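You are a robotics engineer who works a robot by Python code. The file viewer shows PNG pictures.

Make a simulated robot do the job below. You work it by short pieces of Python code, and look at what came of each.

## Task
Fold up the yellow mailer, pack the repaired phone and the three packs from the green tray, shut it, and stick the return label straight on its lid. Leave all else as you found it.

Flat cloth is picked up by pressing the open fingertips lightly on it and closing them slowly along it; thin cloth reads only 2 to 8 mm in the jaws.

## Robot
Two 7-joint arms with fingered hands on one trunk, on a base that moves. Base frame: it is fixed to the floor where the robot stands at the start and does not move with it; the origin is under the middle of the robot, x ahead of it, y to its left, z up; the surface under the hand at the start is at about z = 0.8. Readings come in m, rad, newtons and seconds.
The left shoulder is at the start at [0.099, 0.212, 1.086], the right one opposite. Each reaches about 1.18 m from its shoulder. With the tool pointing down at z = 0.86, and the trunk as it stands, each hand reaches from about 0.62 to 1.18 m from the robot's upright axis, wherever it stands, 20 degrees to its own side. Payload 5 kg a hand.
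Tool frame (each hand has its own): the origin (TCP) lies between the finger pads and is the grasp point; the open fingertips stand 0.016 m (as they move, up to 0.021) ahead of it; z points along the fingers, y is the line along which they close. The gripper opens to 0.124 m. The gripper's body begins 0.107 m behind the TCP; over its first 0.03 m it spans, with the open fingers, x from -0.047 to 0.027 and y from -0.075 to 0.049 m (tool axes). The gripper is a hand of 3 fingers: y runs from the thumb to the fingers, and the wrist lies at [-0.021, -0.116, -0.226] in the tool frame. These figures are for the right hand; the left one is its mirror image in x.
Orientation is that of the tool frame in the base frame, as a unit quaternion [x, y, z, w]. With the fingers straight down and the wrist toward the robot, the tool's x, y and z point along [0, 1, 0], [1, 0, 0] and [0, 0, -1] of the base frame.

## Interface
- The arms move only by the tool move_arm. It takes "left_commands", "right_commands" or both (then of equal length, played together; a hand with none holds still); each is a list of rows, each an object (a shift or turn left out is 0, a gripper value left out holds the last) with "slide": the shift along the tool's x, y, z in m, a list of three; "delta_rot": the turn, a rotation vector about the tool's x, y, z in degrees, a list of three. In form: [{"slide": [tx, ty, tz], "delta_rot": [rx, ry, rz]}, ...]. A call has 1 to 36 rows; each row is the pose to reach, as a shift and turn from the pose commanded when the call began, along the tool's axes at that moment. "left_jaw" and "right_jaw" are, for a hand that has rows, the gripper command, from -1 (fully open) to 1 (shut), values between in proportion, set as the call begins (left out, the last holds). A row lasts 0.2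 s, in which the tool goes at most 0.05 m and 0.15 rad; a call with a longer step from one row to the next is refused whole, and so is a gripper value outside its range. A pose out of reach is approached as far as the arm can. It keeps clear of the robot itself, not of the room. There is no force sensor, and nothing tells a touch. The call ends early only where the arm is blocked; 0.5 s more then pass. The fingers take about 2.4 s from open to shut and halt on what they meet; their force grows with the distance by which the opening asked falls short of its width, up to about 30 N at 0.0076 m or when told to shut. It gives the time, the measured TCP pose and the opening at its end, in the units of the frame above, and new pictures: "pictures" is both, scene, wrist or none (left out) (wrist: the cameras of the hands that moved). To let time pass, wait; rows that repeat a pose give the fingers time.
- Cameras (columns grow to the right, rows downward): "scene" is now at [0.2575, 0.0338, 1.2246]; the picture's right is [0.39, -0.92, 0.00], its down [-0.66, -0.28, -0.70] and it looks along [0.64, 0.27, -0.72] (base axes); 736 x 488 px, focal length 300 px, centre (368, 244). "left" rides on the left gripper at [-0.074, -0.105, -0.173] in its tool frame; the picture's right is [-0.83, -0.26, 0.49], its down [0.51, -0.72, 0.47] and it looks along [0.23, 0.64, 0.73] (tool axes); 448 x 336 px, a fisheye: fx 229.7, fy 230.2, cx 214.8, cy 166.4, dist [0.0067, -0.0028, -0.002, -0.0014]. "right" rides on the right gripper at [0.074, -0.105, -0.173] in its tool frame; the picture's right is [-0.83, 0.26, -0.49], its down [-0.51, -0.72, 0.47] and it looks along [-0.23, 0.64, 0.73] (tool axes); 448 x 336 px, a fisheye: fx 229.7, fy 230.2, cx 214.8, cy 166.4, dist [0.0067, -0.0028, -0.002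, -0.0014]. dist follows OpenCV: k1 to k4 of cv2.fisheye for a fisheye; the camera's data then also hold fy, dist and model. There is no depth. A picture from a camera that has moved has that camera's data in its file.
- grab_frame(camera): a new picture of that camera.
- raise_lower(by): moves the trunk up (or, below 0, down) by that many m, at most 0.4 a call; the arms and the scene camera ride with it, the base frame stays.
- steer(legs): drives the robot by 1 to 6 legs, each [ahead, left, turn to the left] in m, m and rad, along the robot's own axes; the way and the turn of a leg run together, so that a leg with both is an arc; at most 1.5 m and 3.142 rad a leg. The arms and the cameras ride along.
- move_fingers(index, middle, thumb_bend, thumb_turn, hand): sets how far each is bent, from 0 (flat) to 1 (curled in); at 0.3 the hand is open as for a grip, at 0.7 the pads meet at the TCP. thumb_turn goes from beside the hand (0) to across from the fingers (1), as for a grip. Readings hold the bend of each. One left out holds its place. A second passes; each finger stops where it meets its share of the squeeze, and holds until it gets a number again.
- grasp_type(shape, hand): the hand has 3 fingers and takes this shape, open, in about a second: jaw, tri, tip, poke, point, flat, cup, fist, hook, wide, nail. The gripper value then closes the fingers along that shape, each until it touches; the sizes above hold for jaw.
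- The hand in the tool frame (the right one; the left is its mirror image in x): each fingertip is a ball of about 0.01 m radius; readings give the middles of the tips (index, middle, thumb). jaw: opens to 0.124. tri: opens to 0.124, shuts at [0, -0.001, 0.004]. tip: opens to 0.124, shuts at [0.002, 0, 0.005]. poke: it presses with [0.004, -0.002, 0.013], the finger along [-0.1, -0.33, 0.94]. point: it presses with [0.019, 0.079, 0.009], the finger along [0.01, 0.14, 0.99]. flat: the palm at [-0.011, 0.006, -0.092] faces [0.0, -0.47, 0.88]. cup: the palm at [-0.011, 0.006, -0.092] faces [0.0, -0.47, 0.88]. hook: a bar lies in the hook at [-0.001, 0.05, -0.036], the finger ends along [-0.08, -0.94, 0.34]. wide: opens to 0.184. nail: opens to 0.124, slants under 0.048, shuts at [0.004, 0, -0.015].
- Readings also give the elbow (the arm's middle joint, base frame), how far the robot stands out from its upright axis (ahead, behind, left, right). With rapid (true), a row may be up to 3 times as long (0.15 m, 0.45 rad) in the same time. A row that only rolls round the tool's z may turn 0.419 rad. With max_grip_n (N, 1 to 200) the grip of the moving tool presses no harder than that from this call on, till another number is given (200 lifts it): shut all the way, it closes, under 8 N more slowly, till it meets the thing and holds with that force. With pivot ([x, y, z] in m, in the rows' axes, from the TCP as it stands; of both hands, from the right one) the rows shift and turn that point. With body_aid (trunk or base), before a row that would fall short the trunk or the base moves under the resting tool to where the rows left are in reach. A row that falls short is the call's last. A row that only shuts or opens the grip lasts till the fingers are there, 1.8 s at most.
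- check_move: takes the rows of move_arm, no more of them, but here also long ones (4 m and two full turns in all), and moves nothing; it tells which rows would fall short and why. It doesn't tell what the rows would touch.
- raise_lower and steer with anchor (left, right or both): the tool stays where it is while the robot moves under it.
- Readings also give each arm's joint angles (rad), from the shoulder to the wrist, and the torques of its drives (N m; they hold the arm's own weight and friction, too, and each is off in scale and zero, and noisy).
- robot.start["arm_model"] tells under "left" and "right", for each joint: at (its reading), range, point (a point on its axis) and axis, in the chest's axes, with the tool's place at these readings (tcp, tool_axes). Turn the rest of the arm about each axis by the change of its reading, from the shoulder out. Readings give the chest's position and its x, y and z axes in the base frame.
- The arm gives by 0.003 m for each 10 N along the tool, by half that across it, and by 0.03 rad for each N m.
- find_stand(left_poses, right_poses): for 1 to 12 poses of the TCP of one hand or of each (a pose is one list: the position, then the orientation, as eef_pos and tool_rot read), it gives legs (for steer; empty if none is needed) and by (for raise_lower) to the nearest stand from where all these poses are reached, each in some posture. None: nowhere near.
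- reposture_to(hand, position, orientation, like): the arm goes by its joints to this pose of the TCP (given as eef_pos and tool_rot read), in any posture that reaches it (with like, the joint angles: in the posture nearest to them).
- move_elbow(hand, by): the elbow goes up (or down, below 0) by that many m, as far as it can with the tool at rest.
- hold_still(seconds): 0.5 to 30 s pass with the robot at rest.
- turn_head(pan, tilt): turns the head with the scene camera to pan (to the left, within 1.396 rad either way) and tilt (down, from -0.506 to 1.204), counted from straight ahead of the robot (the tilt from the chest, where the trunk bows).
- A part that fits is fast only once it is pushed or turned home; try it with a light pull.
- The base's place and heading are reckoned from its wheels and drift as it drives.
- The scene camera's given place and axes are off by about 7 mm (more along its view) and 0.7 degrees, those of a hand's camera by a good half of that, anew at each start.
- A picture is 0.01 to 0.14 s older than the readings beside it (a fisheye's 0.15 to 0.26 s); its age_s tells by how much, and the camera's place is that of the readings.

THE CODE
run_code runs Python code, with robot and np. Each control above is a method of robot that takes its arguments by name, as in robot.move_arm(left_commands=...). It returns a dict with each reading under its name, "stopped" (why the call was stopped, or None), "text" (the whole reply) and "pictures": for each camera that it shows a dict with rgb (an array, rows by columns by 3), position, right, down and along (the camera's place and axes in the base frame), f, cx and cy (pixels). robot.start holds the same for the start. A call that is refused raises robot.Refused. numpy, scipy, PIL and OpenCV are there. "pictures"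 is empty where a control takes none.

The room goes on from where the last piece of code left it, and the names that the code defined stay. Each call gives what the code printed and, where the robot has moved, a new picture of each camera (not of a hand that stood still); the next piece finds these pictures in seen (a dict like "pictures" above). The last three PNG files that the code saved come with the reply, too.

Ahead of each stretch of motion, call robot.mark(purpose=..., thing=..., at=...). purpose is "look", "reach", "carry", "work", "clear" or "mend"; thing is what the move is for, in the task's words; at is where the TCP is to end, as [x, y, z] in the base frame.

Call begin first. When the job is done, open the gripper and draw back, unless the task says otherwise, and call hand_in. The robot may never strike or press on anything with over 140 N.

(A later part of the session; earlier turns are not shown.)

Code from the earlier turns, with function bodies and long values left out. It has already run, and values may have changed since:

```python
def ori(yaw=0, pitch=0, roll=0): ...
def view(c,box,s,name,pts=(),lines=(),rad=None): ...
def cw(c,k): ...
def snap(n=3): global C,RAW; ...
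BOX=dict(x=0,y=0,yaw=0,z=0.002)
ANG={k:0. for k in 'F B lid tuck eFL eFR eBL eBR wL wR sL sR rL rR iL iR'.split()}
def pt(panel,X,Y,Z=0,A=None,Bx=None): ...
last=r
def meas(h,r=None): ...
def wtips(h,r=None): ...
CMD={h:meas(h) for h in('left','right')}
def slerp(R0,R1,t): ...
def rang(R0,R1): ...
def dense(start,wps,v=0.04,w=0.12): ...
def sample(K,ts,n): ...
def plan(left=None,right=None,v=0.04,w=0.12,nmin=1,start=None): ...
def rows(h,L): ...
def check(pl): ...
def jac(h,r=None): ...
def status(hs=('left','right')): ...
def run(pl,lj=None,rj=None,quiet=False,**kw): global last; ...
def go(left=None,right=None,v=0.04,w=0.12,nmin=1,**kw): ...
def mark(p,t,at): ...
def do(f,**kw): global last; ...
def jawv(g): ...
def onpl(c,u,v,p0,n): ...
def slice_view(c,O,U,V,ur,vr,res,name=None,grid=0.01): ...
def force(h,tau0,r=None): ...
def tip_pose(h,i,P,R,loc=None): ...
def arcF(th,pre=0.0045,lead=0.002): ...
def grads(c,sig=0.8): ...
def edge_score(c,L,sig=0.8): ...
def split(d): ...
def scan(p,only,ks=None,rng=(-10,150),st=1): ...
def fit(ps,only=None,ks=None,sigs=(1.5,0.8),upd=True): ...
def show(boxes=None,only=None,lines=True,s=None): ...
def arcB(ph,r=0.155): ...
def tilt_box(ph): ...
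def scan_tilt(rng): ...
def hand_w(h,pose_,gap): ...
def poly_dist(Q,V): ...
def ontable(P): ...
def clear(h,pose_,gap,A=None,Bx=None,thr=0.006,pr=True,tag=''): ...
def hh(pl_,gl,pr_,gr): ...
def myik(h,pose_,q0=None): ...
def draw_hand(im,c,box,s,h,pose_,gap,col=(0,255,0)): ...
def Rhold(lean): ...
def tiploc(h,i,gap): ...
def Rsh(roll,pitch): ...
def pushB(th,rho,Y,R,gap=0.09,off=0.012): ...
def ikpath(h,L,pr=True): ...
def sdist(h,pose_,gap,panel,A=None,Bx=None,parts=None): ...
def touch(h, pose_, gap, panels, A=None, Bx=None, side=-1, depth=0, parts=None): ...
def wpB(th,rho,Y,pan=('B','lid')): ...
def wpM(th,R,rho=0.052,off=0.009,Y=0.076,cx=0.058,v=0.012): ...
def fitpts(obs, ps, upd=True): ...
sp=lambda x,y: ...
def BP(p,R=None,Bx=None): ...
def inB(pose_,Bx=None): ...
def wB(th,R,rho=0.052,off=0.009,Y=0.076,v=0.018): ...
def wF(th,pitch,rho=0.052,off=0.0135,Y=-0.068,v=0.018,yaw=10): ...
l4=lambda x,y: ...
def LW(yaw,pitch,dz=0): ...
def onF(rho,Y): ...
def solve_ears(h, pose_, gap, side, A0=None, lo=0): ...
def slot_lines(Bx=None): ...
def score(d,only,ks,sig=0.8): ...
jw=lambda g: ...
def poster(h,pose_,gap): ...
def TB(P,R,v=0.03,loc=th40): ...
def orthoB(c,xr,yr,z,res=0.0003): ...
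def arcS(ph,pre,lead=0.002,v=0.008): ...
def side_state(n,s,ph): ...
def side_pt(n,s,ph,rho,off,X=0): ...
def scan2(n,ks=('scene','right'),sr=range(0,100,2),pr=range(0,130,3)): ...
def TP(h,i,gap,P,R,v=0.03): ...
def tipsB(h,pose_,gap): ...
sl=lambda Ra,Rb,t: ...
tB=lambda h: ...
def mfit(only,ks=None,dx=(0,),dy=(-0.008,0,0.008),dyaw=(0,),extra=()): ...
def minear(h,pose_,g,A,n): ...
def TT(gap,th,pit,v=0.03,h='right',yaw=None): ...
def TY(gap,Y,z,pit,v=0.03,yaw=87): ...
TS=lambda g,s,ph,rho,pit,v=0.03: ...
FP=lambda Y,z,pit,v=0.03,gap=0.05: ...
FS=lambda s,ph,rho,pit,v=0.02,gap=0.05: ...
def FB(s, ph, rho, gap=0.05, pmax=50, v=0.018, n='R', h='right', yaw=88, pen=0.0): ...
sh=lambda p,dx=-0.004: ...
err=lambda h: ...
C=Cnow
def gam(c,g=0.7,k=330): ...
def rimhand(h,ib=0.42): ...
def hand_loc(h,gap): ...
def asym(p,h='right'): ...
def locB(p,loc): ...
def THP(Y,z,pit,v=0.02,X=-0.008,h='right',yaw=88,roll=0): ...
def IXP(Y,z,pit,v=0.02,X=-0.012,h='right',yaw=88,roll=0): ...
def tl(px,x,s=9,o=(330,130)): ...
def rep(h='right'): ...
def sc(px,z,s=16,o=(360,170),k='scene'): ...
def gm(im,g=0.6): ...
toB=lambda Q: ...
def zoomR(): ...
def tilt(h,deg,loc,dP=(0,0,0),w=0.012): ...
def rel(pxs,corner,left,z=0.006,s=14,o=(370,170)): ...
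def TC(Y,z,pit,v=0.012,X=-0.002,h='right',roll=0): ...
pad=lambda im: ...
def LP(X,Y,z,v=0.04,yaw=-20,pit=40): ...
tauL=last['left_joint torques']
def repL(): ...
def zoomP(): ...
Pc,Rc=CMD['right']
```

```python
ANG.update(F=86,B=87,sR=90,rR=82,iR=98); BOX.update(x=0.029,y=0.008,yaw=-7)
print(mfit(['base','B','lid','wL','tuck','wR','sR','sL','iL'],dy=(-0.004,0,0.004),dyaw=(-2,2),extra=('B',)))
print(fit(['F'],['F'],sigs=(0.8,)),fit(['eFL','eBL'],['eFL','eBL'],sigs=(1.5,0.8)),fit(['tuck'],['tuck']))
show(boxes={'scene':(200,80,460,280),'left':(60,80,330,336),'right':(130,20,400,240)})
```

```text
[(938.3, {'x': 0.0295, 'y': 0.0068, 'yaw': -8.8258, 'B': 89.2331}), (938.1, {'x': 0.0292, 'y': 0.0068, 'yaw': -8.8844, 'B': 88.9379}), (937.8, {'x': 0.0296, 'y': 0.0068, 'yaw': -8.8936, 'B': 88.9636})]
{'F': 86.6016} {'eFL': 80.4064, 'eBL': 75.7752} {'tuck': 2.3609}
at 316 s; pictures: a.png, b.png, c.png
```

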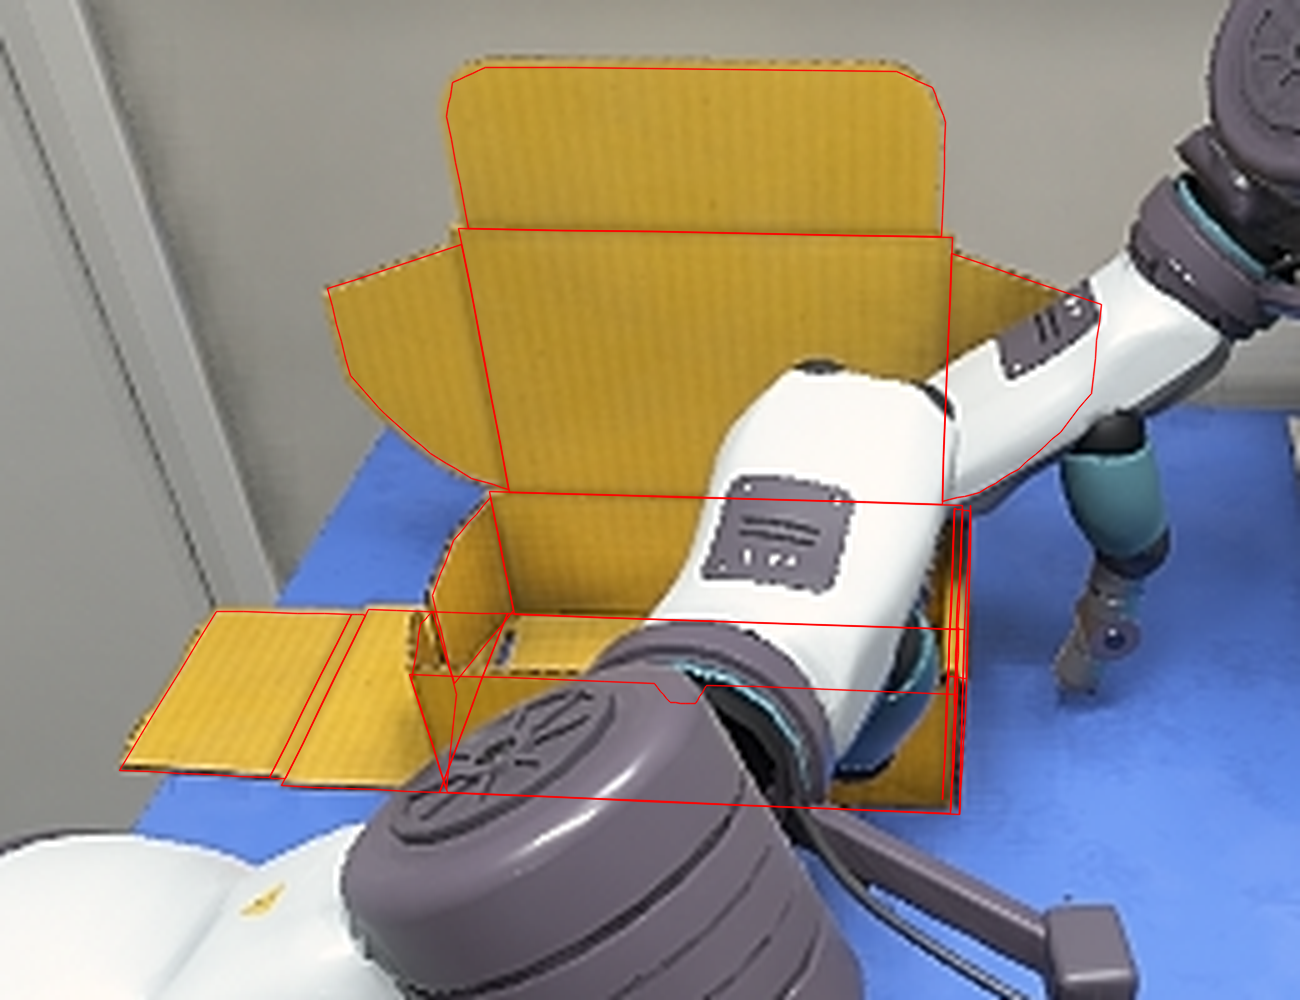

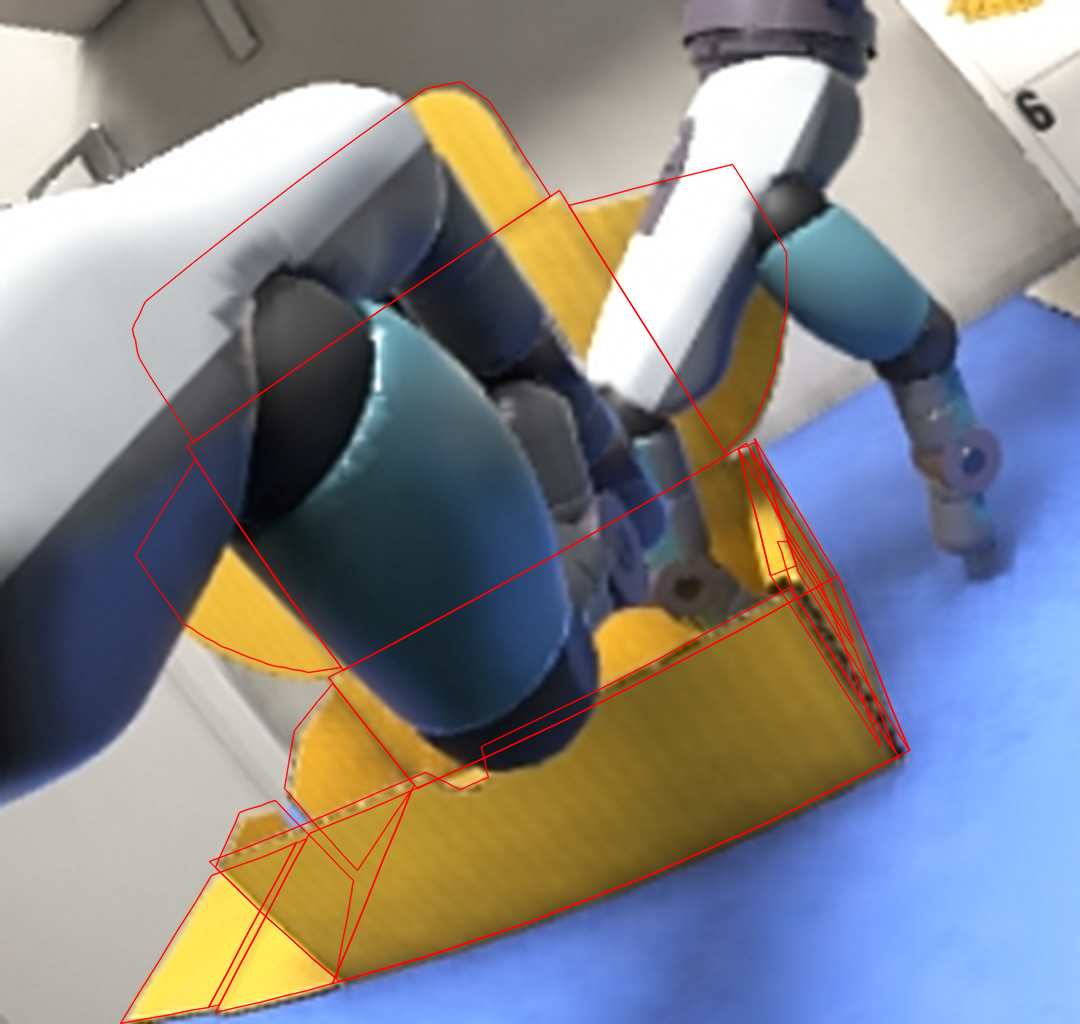

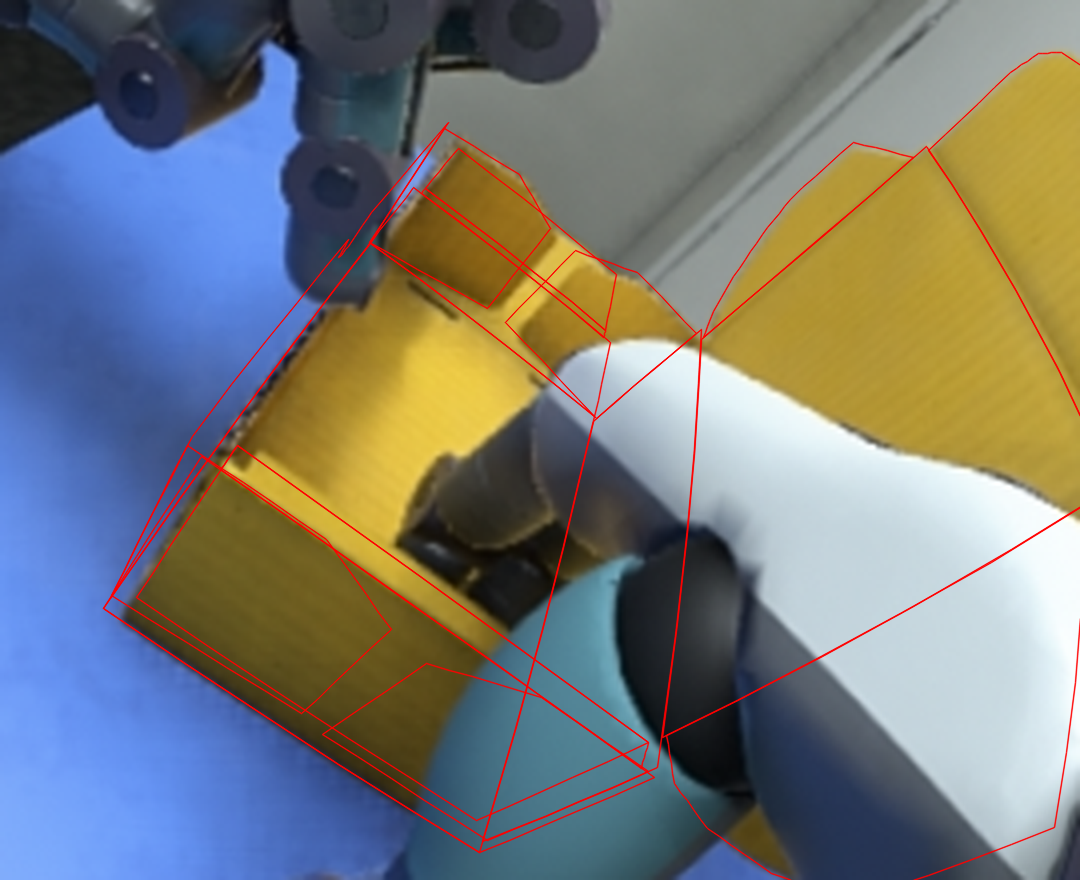

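```python
ANG.update(F=90,B=89.5,eFL=77,eBL=76,tuck=2); BOX.update(x=0.031,y=0.007,yaw=-8.8)
print(tB('right'),inB(CMD['right'])[0])
c=C['scene']; print('table edge',[sc(p,0,5,(200,80)) for p in [(385,432),(290,585),(165,790),(135,830)]])
def tabdist(h,pose_,gap):
    Pp,Rr,Nn=hand_w(h,pose_,gap); u=(Pp[:,1]-(0.245-0.2*Pp[:,0]))*0.98; f=((-0.166+0.196*Pp[:,1])-Pp[:,0])*0.98
    d=np.sqrt(np.maximum(u,0)**2+np.maximum(f,0)**2+np.maximum(Pp[:,2],0)**2)-Rr; i=d.argmin(); return str(Nn[i]),round(float(d[i]),4)
B1=dict(x=0.033,y=0.025,yaw=-9)
B0=dict(BOX); BOX.update(B1)
def LF(Y,z,pit,v=0.02,gap=0.124,yaw=-84,X=0.0): return TP('left',3,gap,[X,Y,z],ori(yaw,pit),v)
sw=[(LF(0.275,0.0,55,0.03),0),(LF(0.262,-0.017,55),0),(LF(0.235,-0.016,55),0),(LF(0.228,0.022,55),16),(LF(0.176,0.021,52),27),(LF(0.158,0.034,45),45),(LF(0.143,0.049,35),65),(LF(0.126,0.057,27),84)]
for p,s in sw: print(s,clear('left',p,0.124,dict(sL=s,eFL=110,eBL=110),thr=0.004,pr=False),tabdist('left',p,0.124),tipsB('left',p,0.124)[2])
pre=[LP(-0.13,0.06,0.13,0.05,-30,42),(*BP([-0.10,0.25,0.06],ori(-65,50)),0.05)]
check(plan(left=pre+[p for p,s in sw],w=0.14)); BOX.update(B0)
```

```text
[[-0.0014 -0.0894  0.019 ]
 [ 0.0225 -0.0878  0.0201]
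 [ 0.0124 -0.1593  0.0223]] [ 0.0071 -0.1225  0.025 ]
table edge [array([0.2873, 0.1866, 0.    ]), array([0.145 , 0.2138, 0.    ]), array([0.0009, 0.2405, 0.    ]), array([-0.0224,  0.2471,  0.    ])]
0 [] ('ix3', 0.0563) [-0.0128  0.3587 -0.1173]
0 [] ('ix3', 0.0433) [-0.0128  0.3457 -0.1343]
0 ['md2-iL(out) -1'] ('ix3', 0.0164) [-0.0128  0.3187 -0.1333]
16 ['md2-iL(out) -1'] ('ix3', 0.0193) [-0.0128  0.3117 -0.0953]
27 ['ix3-sL(out) 3', 'ix3-rL(out) 3', 'md2-iL(out) -0'] ('ix3', 0.0116) [-0.0134  0.2657 -0.0917]
45 ['ix3-sL(out) 1', 'ix3-rL(out) 3'] ('ix3', 0.0248) [-0.0148  0.2607 -0.0668]
65 ['ix3-sL(out) 0', 'ix3-rL(out) 4'] ('ix3', 0.0401) [-0.0165  0.2615 -0.0323]
84 ['ix3-sL(out) 0'] ('th3', 0.0331) [-0.0175  0.2546 -0.0069]
every row is in reach
left fingertips at the last pose, as now bent (base frame): [[0.608, 0.744, 0.826], [0.612, 0.781, 0.877], [0.593, 0.771, 0.871]]
at 316 s; pictures: scene
```

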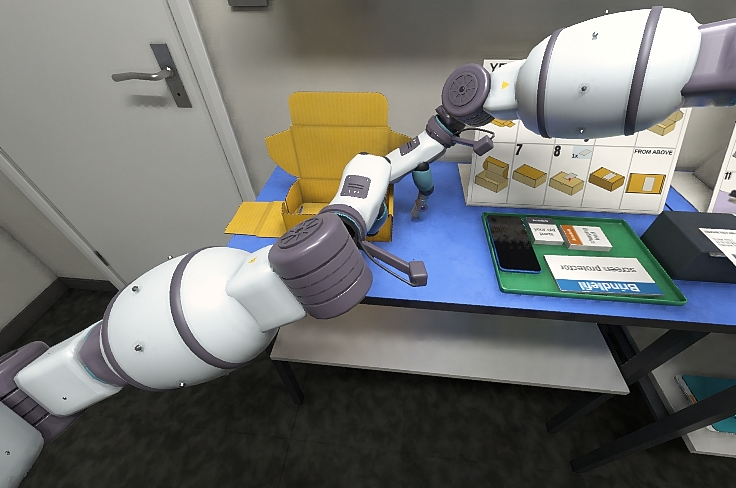

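```python
Rr0=inB(CMD['right'])[1]
wr=[(*BP([0.008,-0.088,0.026],ori(90,-1)),0.018),(*BP([0.008,-0.0655,0.026],ori(90,-1)),0.007),(*BP([0.006,-0.069,0.04],ori(90,0)),0.02),(*BP([0.003,-0.068,0.098],ori(90,3,-3)),0.03)]
BOX.update(B1)
wr+=[(*BP([-0.003,0.035,0.10],ori(90,8,-5)),0.035)]
wl=pre+[LF(0.29,0.01,55,0.04)]
pl=plan(left=wl,right=wr,w=0.14); print(len(pl['left']))
for a,b in zip(pl['left'],pl['right']): print(hh(a,0.0,b,0.05),tabdist('left',a,0.0),clear('left',a,0.0,thr=0.01,pr=False),[x for x in clear('right',b,0.05,thr=0.01,pr=False) if 'lid' in x or 'tuck' in x or 'wR' in x])
```

```text
13
('ix3', 'palm', 0.054) ('th3', 0.0953) [] ['palm-wR(in) 5']
('ix3', 'palm', 0.082) ('th3', 0.1006) [] ['palm-wR(in) 5']
('ix3', 'palm', 0.115) ('th3', 0.106) [] ['palm-wR(in) 5']
('ix3', 'palm', 0.146) ('th3', 0.1061) [] ['palm-wR(in) 6']
('ix3', 'palm', 0.163) ('th3', 0.0911) [] ['palm-lid(in) 9', 'palm-wR(in) 6']
('ix3', 'ix1', 0.186) ('th3', 0.0761) [] ['palm-lid(in) 9', 'palm-wR(in) 6']
('ix3', 'ix2', 0.212) ('th3', 0.0611) [] []
('ix3', 'ix2', 0.244) ('th3', 0.0489) [] []
('ix3', 'ix2', 0.275) ('th3', 0.0506) [] []
('ix3', 'ix3', 0.264) ('ix3', 0.0519) [] []
('ix3', 'ix3', 0.257) ('ix3', 0.0641) [] []
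('ix3', 'ix3', 0.254) ('ix3', 0.0811) [] []
('md2', 'md2', 0.254) ('ix3', 0.102) [] []
at 316 s; pictures: none, as the robot has not moved
```

```python
BOX.update(B0)
wr=[(*BP([0.007,-0.088,0.026],ori(90,-1,-4)),0.018),(*BP([0.007,-0.0655,0.026],ori(90,-1,-4)),0.007),(*BP([0.005,-0.069,0.04],ori(90,0,-4)),0.02),(*BP([0.003,-0.068,0.098],ori(90,3,-4)),0.03)]
BOX.update(B1); wr+=[(*BP([-0.003,0.035,0.10],ori(90,8,-5)),0.035)]
mark('reach','yellow mailer: left flap and left ears',wl[-1][0])
run(plan(left=wl,right=wr,w=0.14),quiet=True)
do('move_fingers',index=0.13,middle=0.13,thumb_bend=0.45,hand='right')
do('grasp_type',shape='jaw',hand='left'); do('hold_still',seconds=0.5); status()
P,R=meas('right'); print(((wtips('right')-P)@R).round(4))
snap(3); print(mfit(['base','B','F','lid','wL','tuck','wR','sR','sL','iL'],dy=(-0.004,0,0.004),dyaw=(-2,2)))
show(boxes={'scene':(170,80,460,290)})
```

```text
left tcp [ 0.0763  0.355  -0.0471] err mm [-0.4 -2.2 -0.7] rot err deg [-0.2  0.2 -0. ] gap 0.1155 bend [0.3, 0.3, 0.34, 0.97]
   tips [[0.0655, 0.312, 0.0092], [0.0898, 0.3082, 0.0089], [0.0783, 0.3952, -0.1082]] q [ 1.64  0.55 -0.53  0.41  2.29 -1.96 -1.74] tau [33.54, 14.71, 6.68, 15.0, 1.9, -0.26, 0.52] elbow [-0.29  0.44  0.09]
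right tcp [0.0377 0.0622 0.0996] err mm [ 2.2  2.2 -0.4] rot err deg [0.2 0.1 0.2] gap 0.1559 bend [0.12, 0.13, 0.12, 1.0]
   tips [[0.0392, 0.161, 0.1242], [0.0688, 0.1636, 0.1208], [0.031, -0.0047, 0.0876]] q [ 2.56  0.53 -2.03  1.64 -0.86  0.56  2.45] tau [45.03, -0.39, 18.03, -4.78, 0.83, -1.21, 0.02] elbow [-0.24 -0.43  0.42]
[[ 0.0128  0.1004 -0.0116]
 [-0.0156  0.1069 -0.0048]
 [-0.0035 -0.0682  0.0026]]
[(834.3, {'x': 0.0363, 'y': 0.0245, 'yaw': -9.8276}), (830.7, {'x': 0.0364, 'y': 0.0244, 'yaw': -9.653}), (830.2, {'x': 0.037, 'y': 0.0242, 'yaw': -9.639})]
at 326 s; pictures: scene, right, left, a.png, b.png, c.png
```

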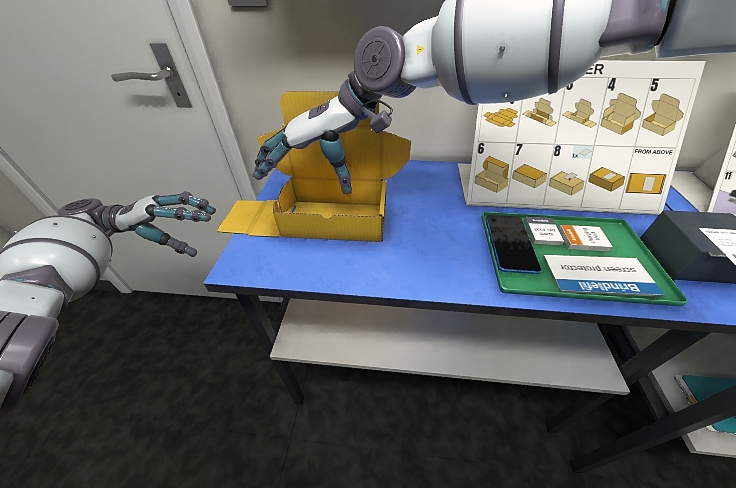

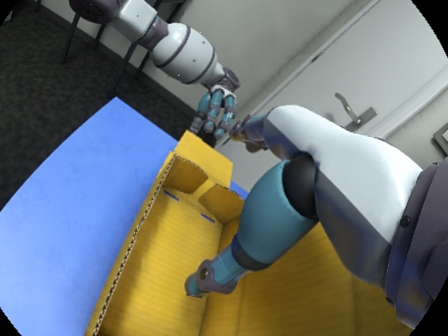

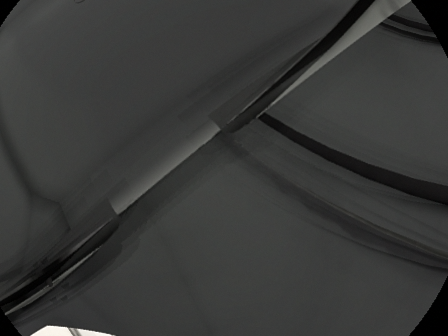

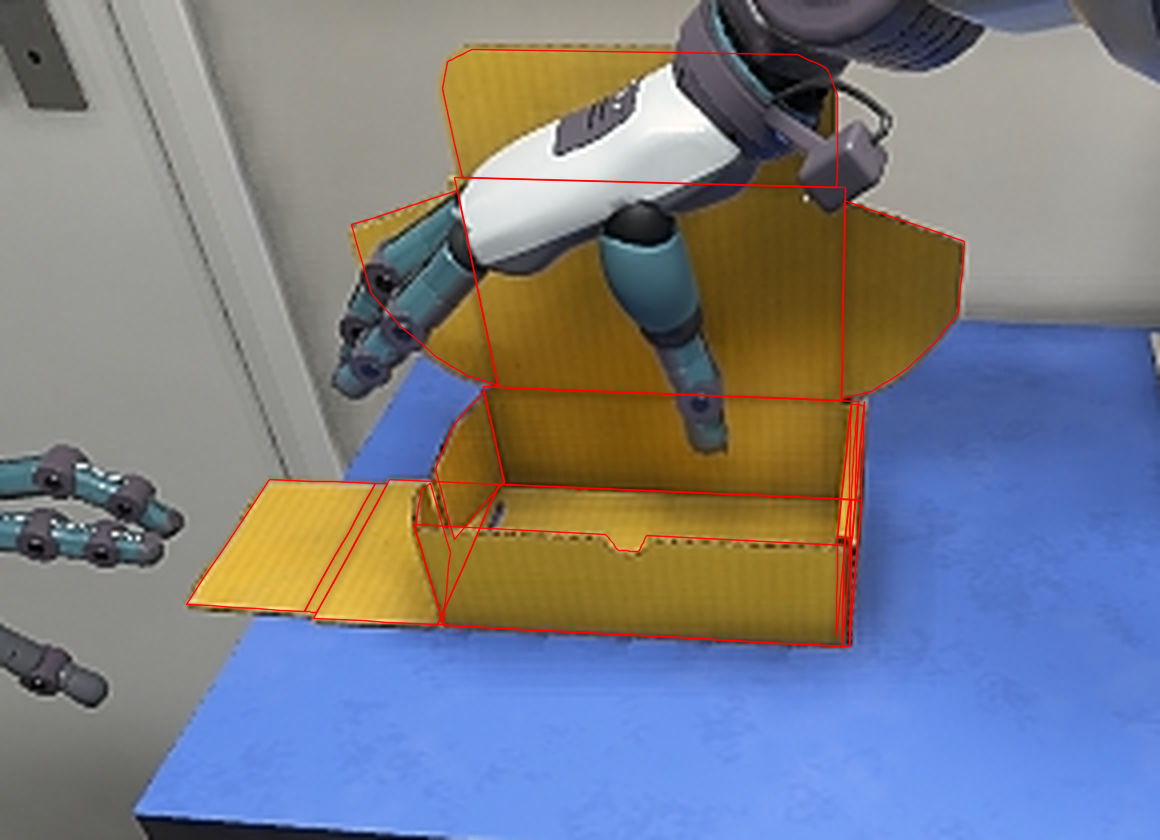

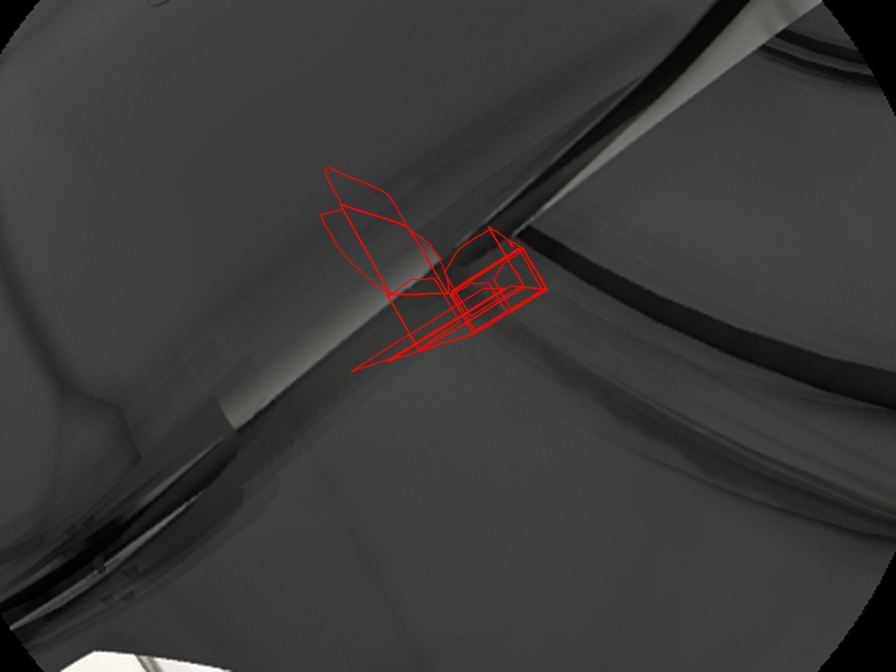

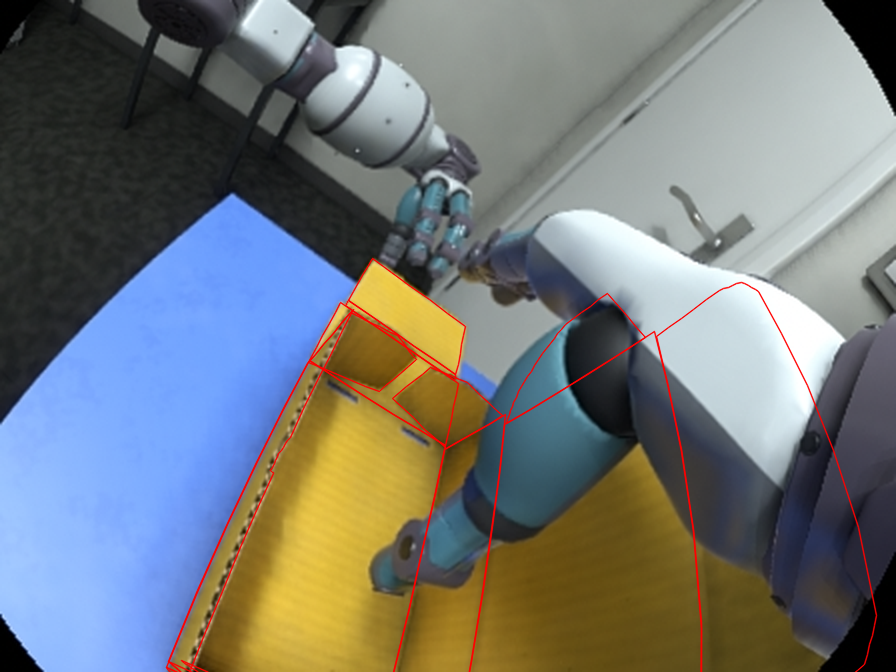

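```python
do('move_fingers',thumb_bend=0.42,hand='right'); do('hold_still',seconds=0.5)
P,R=meas('right'); LOC=((wtips('right')-P)@R); print(LOC.round(4),last['right_bend'])
print(fit(['F','B'],['F','B','lid'],ks=['scene','right'],sigs=(0.8,)),fit(['eFL','eBL'],['eFL','eBL'],ks=['scene','right'],sigs=(1.5,0.8)))
print(pt('eFL',-0.0635,0.1625),pt('eBL',0.0635,0.1625))
```

```text
[[ 0.0128  0.1004 -0.0116]
 [-0.0156  0.1069 -0.0048]
 [-0.0017 -0.0692  0.002 ]] [0.12, 0.13, 0.14, 1.0]
{'F': 91.2598, 'B': 88.4553} {'eFL': 74.2188, 'eBL': 76.9112}
[0.0508 0.1444 0.0038] [0.0619 0.1398 0.0065]
at 329 s; pictures: scene
```

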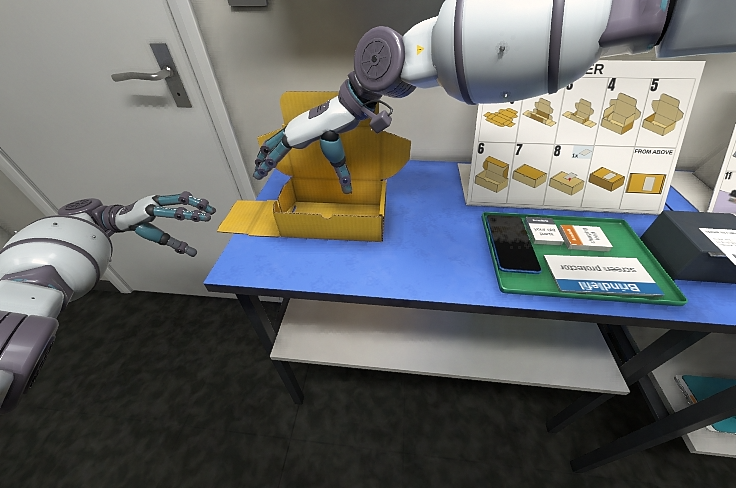

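```python
R=ori(90,6,-5); th=LOC[2]
def RP(z,v): return (*BP(np.array([0.0015,-0.029,z])-R@th,R),v)
p=RP(0.0135,0.02); print([locB(p,l) for l in LOC])
mark('work','yellow mailer: pin the floor and hold the left ears in',p[0])
go(right=[RP(0.06,0.03),RP(0.02,0.018),RP(0.005,0.006)],quiet=True); print(tB('right'),err('right'))
do('move_fingers',index=0.405,middle=0.41,hand='right'); do('hold_still',seconds=0.8); print(tB('right'),err('right'),last['right_bend'])
snap(3); show(lines=False,boxes={'scene':(190,120,420,280),'right':(100,60,360,300),'left':(0,0,40,30)})
```

```text
[array([-0.0141,  0.1384,  0.0434]), array([0.0148, 0.1453, 0.0398]), array([ 0.0015, -0.029 ,  0.0135])]
[[-0.0135  0.1463  0.0436]
 [ 0.0161  0.1482  0.0347]
 [ 0.0028 -0.0273  0.0118]] [0.0017 0.0024 0.0048]
[[-0.0095  0.1295  0.032 ]
 [ 0.0169  0.0933  0.0176]
 [ 0.0037 -0.0297  0.0137]] [0.0022 0.0018 0.0058] [0.2, 0.42, 0.38, 0.98]
at 336 s; pictures: scene, right, a.png, b.png, c.png
```

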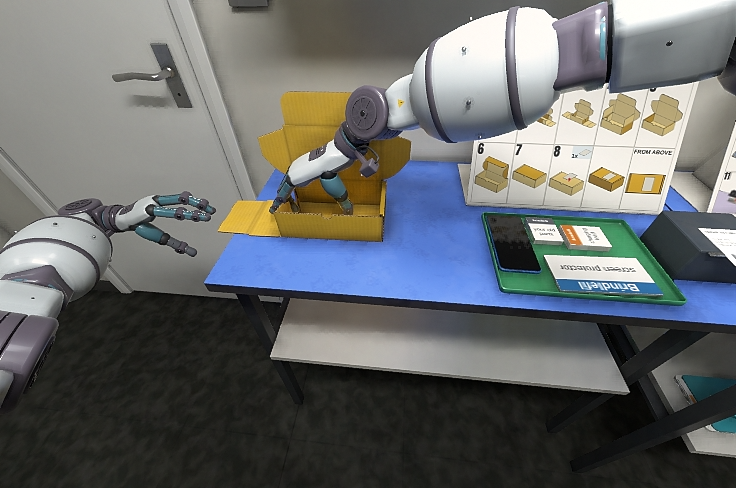

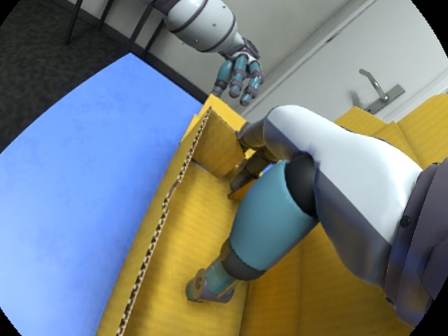

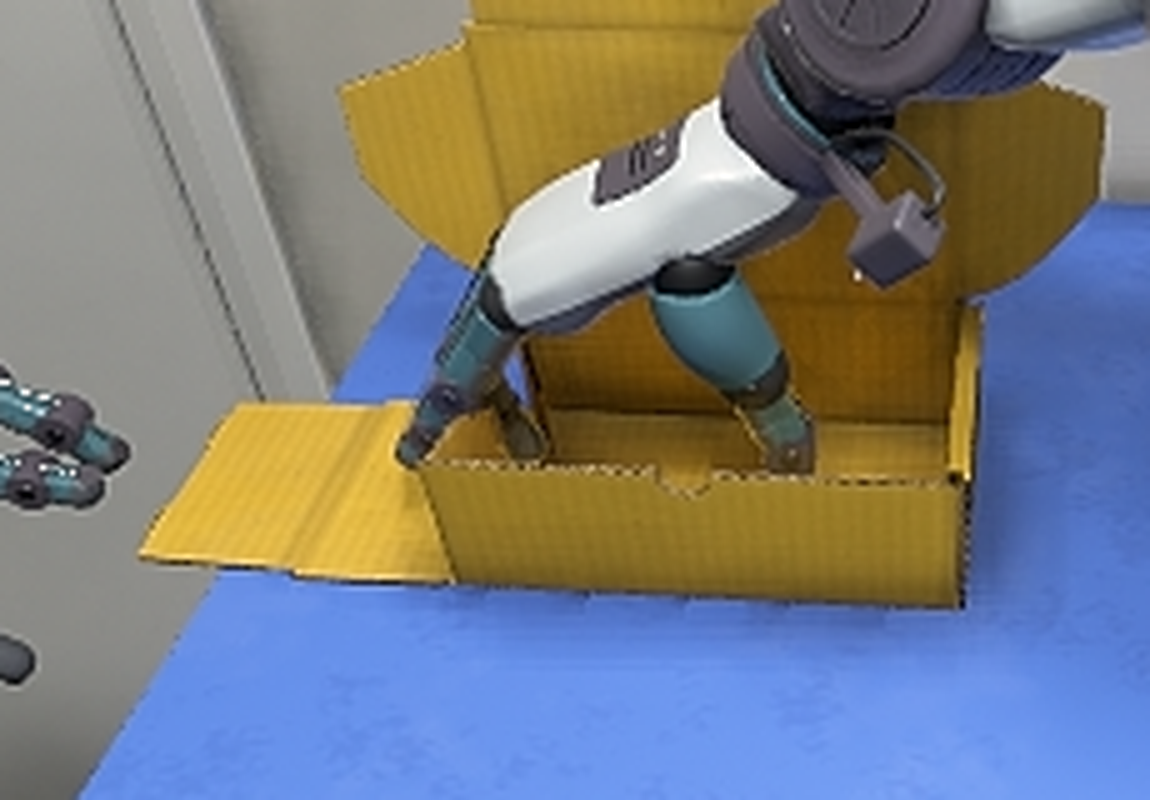

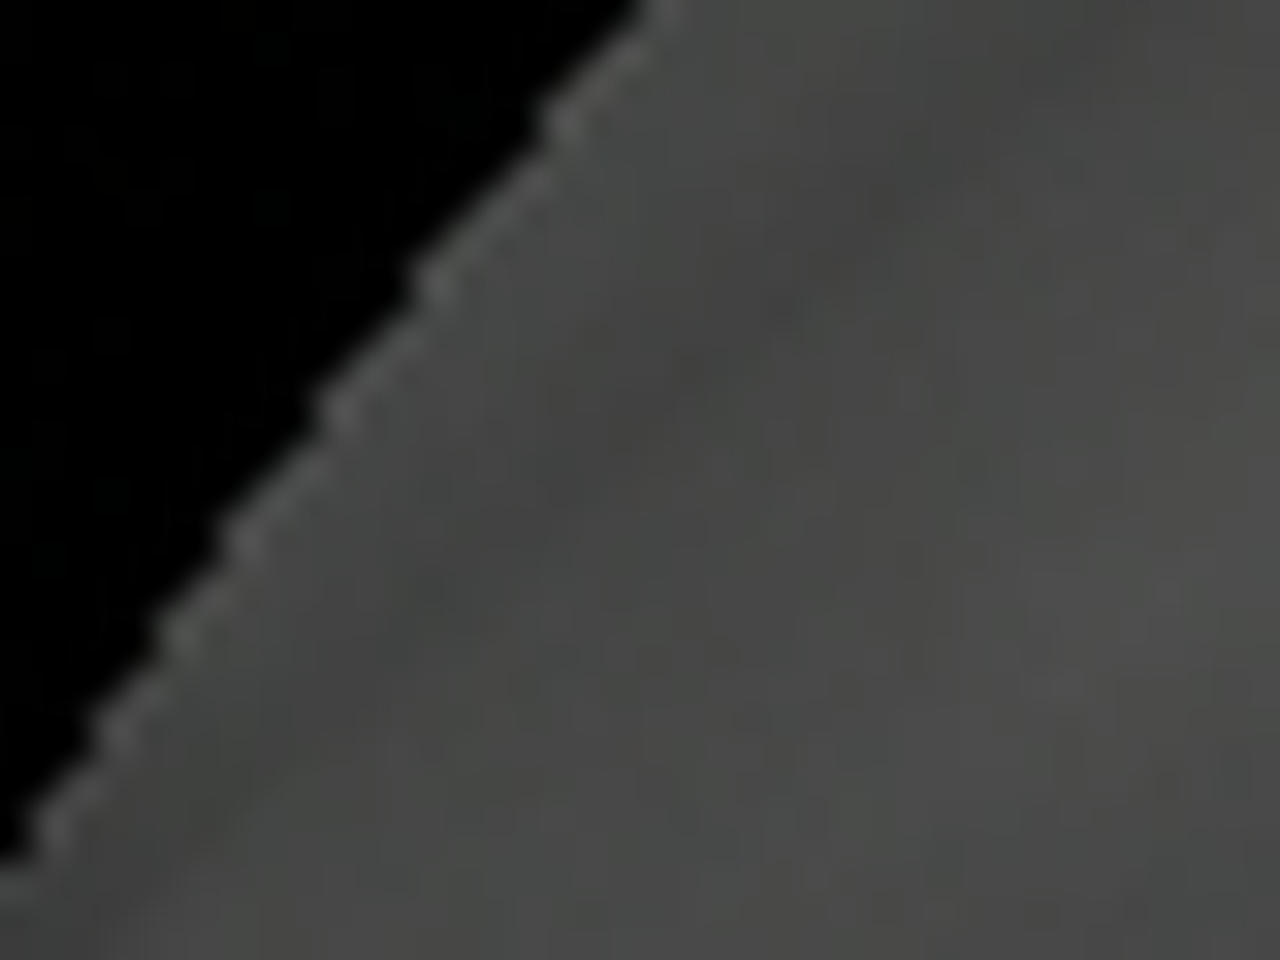

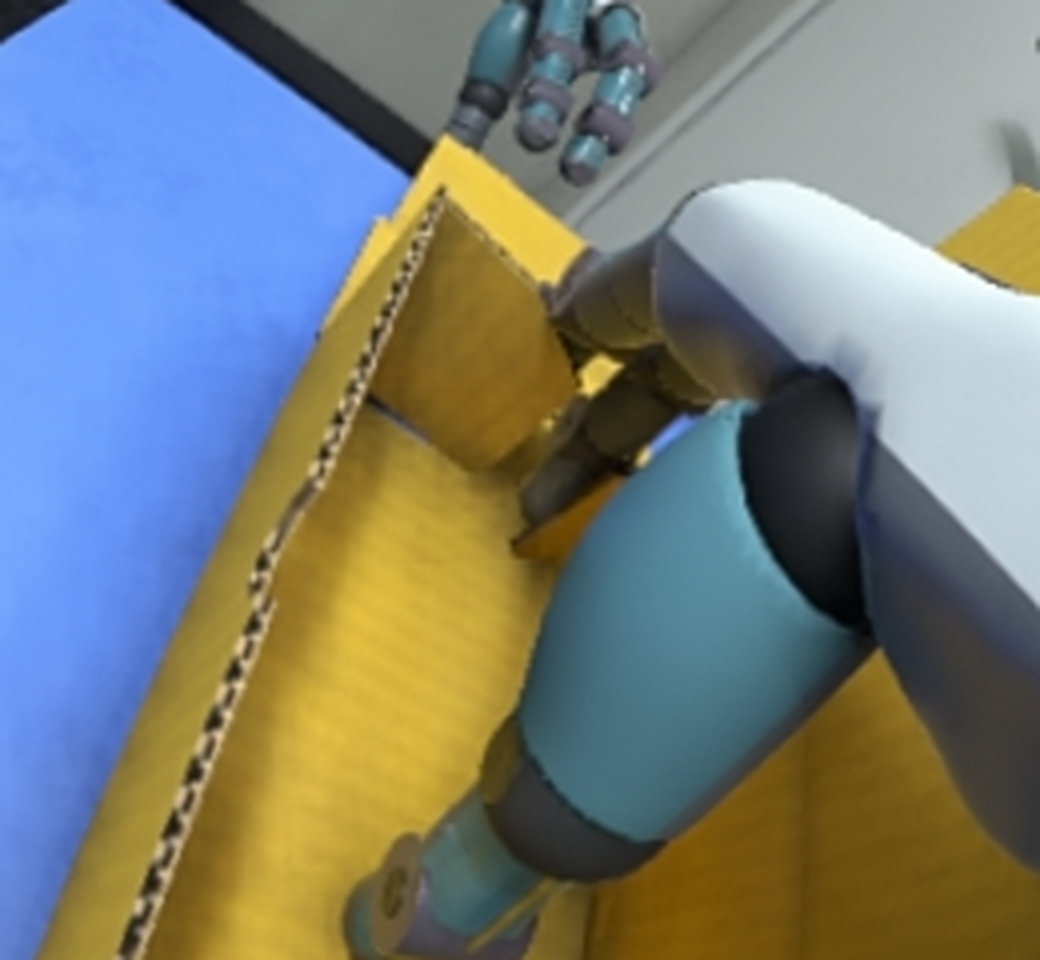

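```python
do('move_fingers',index=0.42,hand='right'); do('hold_still',seconds=0.5); print(tB('right'),err('right'),last['right_bend'])
snap(3); view(C['scene'],(230,150,360,260),9,'a.png'); view(C['right'],(150,80,300,230),8,'b.png')
```

```text
[[-0.0089  0.1119  0.0218]
 [ 0.016   0.0927  0.0165]
 [ 0.0027 -0.0341  0.0148]] [0.0003 0.0013 0.0062] [0.31, 0.42, 0.38, 0.99]
at 342 s; pictures: scene, right, a.png, b.png
```

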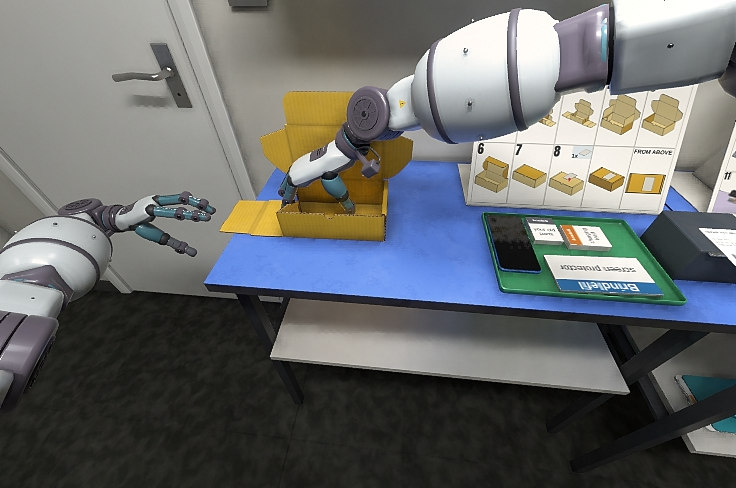

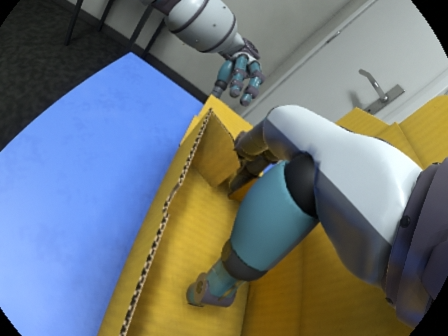

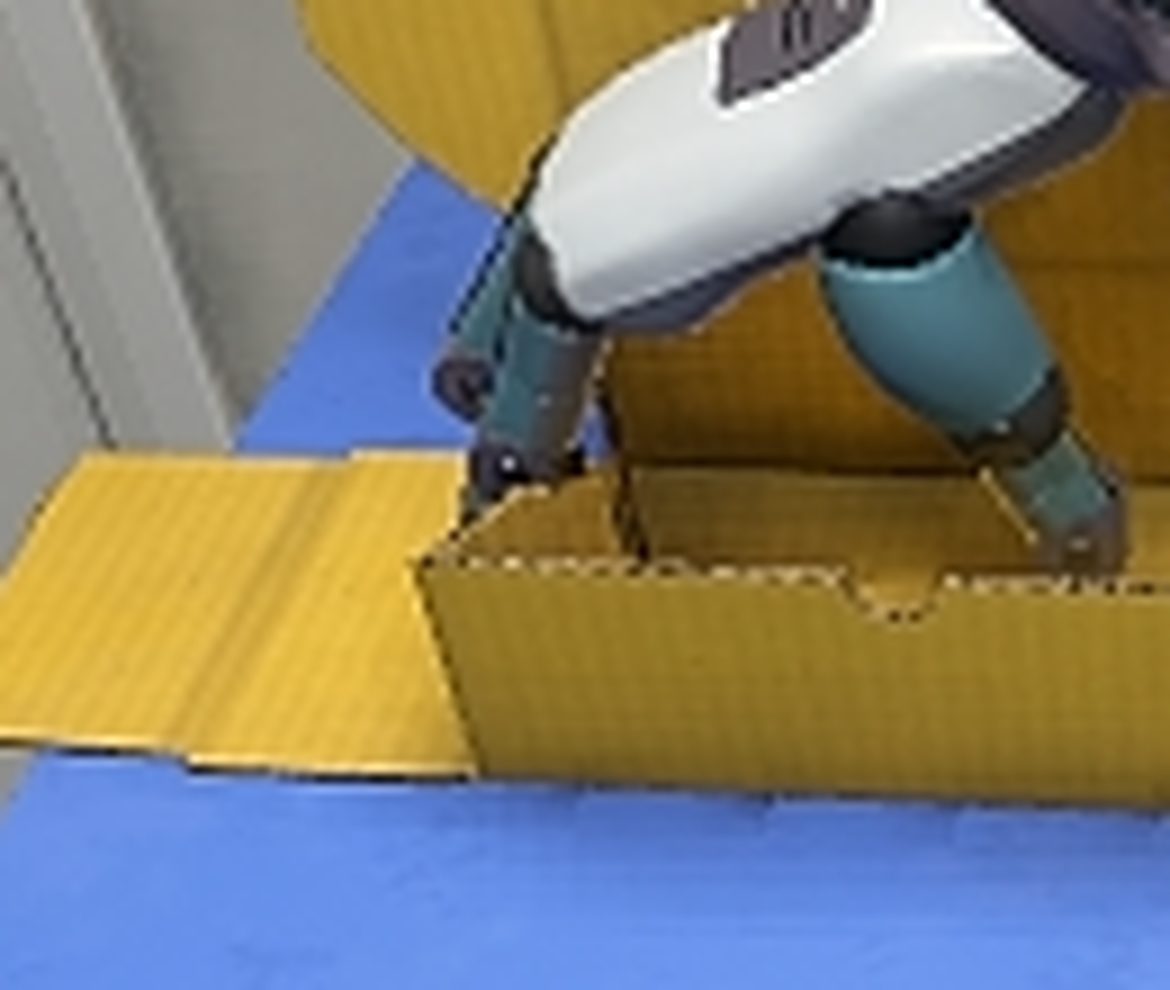

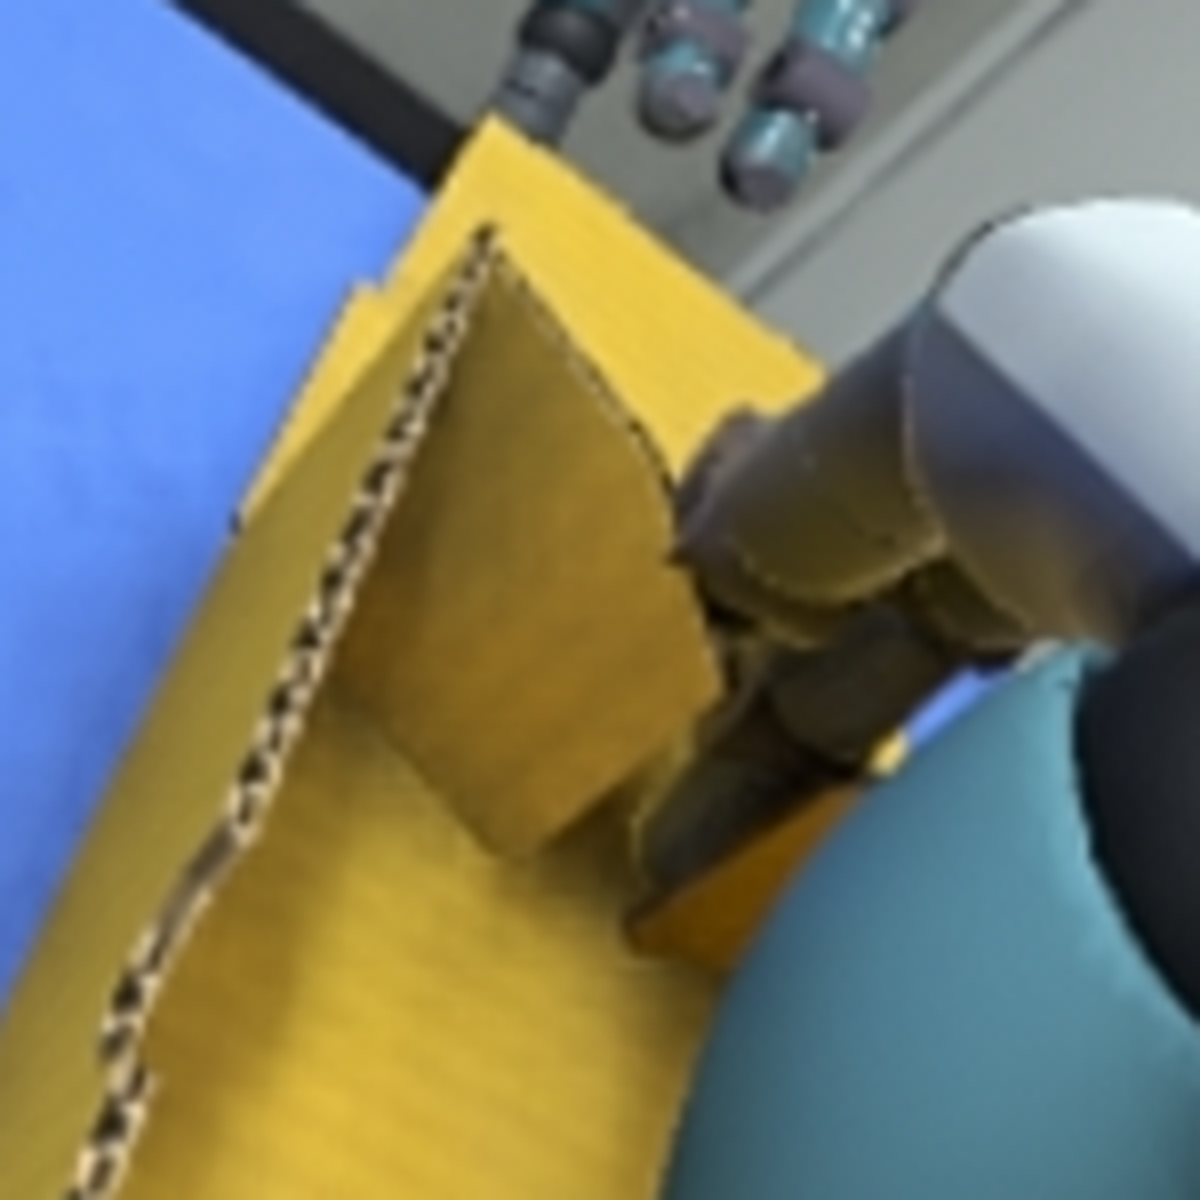

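```python
do('move_fingers',index=0.45,hand='right'); do('hold_still',seconds=0.5); print(tB('right'),err('right'),last['right_bend'])
snap(3); view(C['scene'],(230,150,360,260),9,'a.png'); view(C['right'],(150,80,300,230),8,'b.png')
print(mfit(['base','B','F','lid','wL','tuck','wR','sR','sL','iL'],ks=['scene','right'],dy=(-0.004,0),dyaw=(0,))); print(tB('right'))
```

```text
[[-0.0097  0.1153  0.0242]
 [ 0.0158  0.0928  0.0161]
 [ 0.0022 -0.0345  0.0146]] [0.0003 0.0014 0.0059] [0.31, 0.42, 0.38, 0.99]
[(702.1, {'x': 0.0362, 'y': 0.0193, 'yaw': -9.3635}), (698.7, {'x': 0.0367, 'y': 0.0195, 'yaw': -9.0998})]
[[-0.0095  0.1205  0.0242]
 [ 0.0158  0.0978  0.0161]
 [ 0.0011 -0.0294  0.0146]]
at 348 s; pictures: scene, right, a.png, b.png
```

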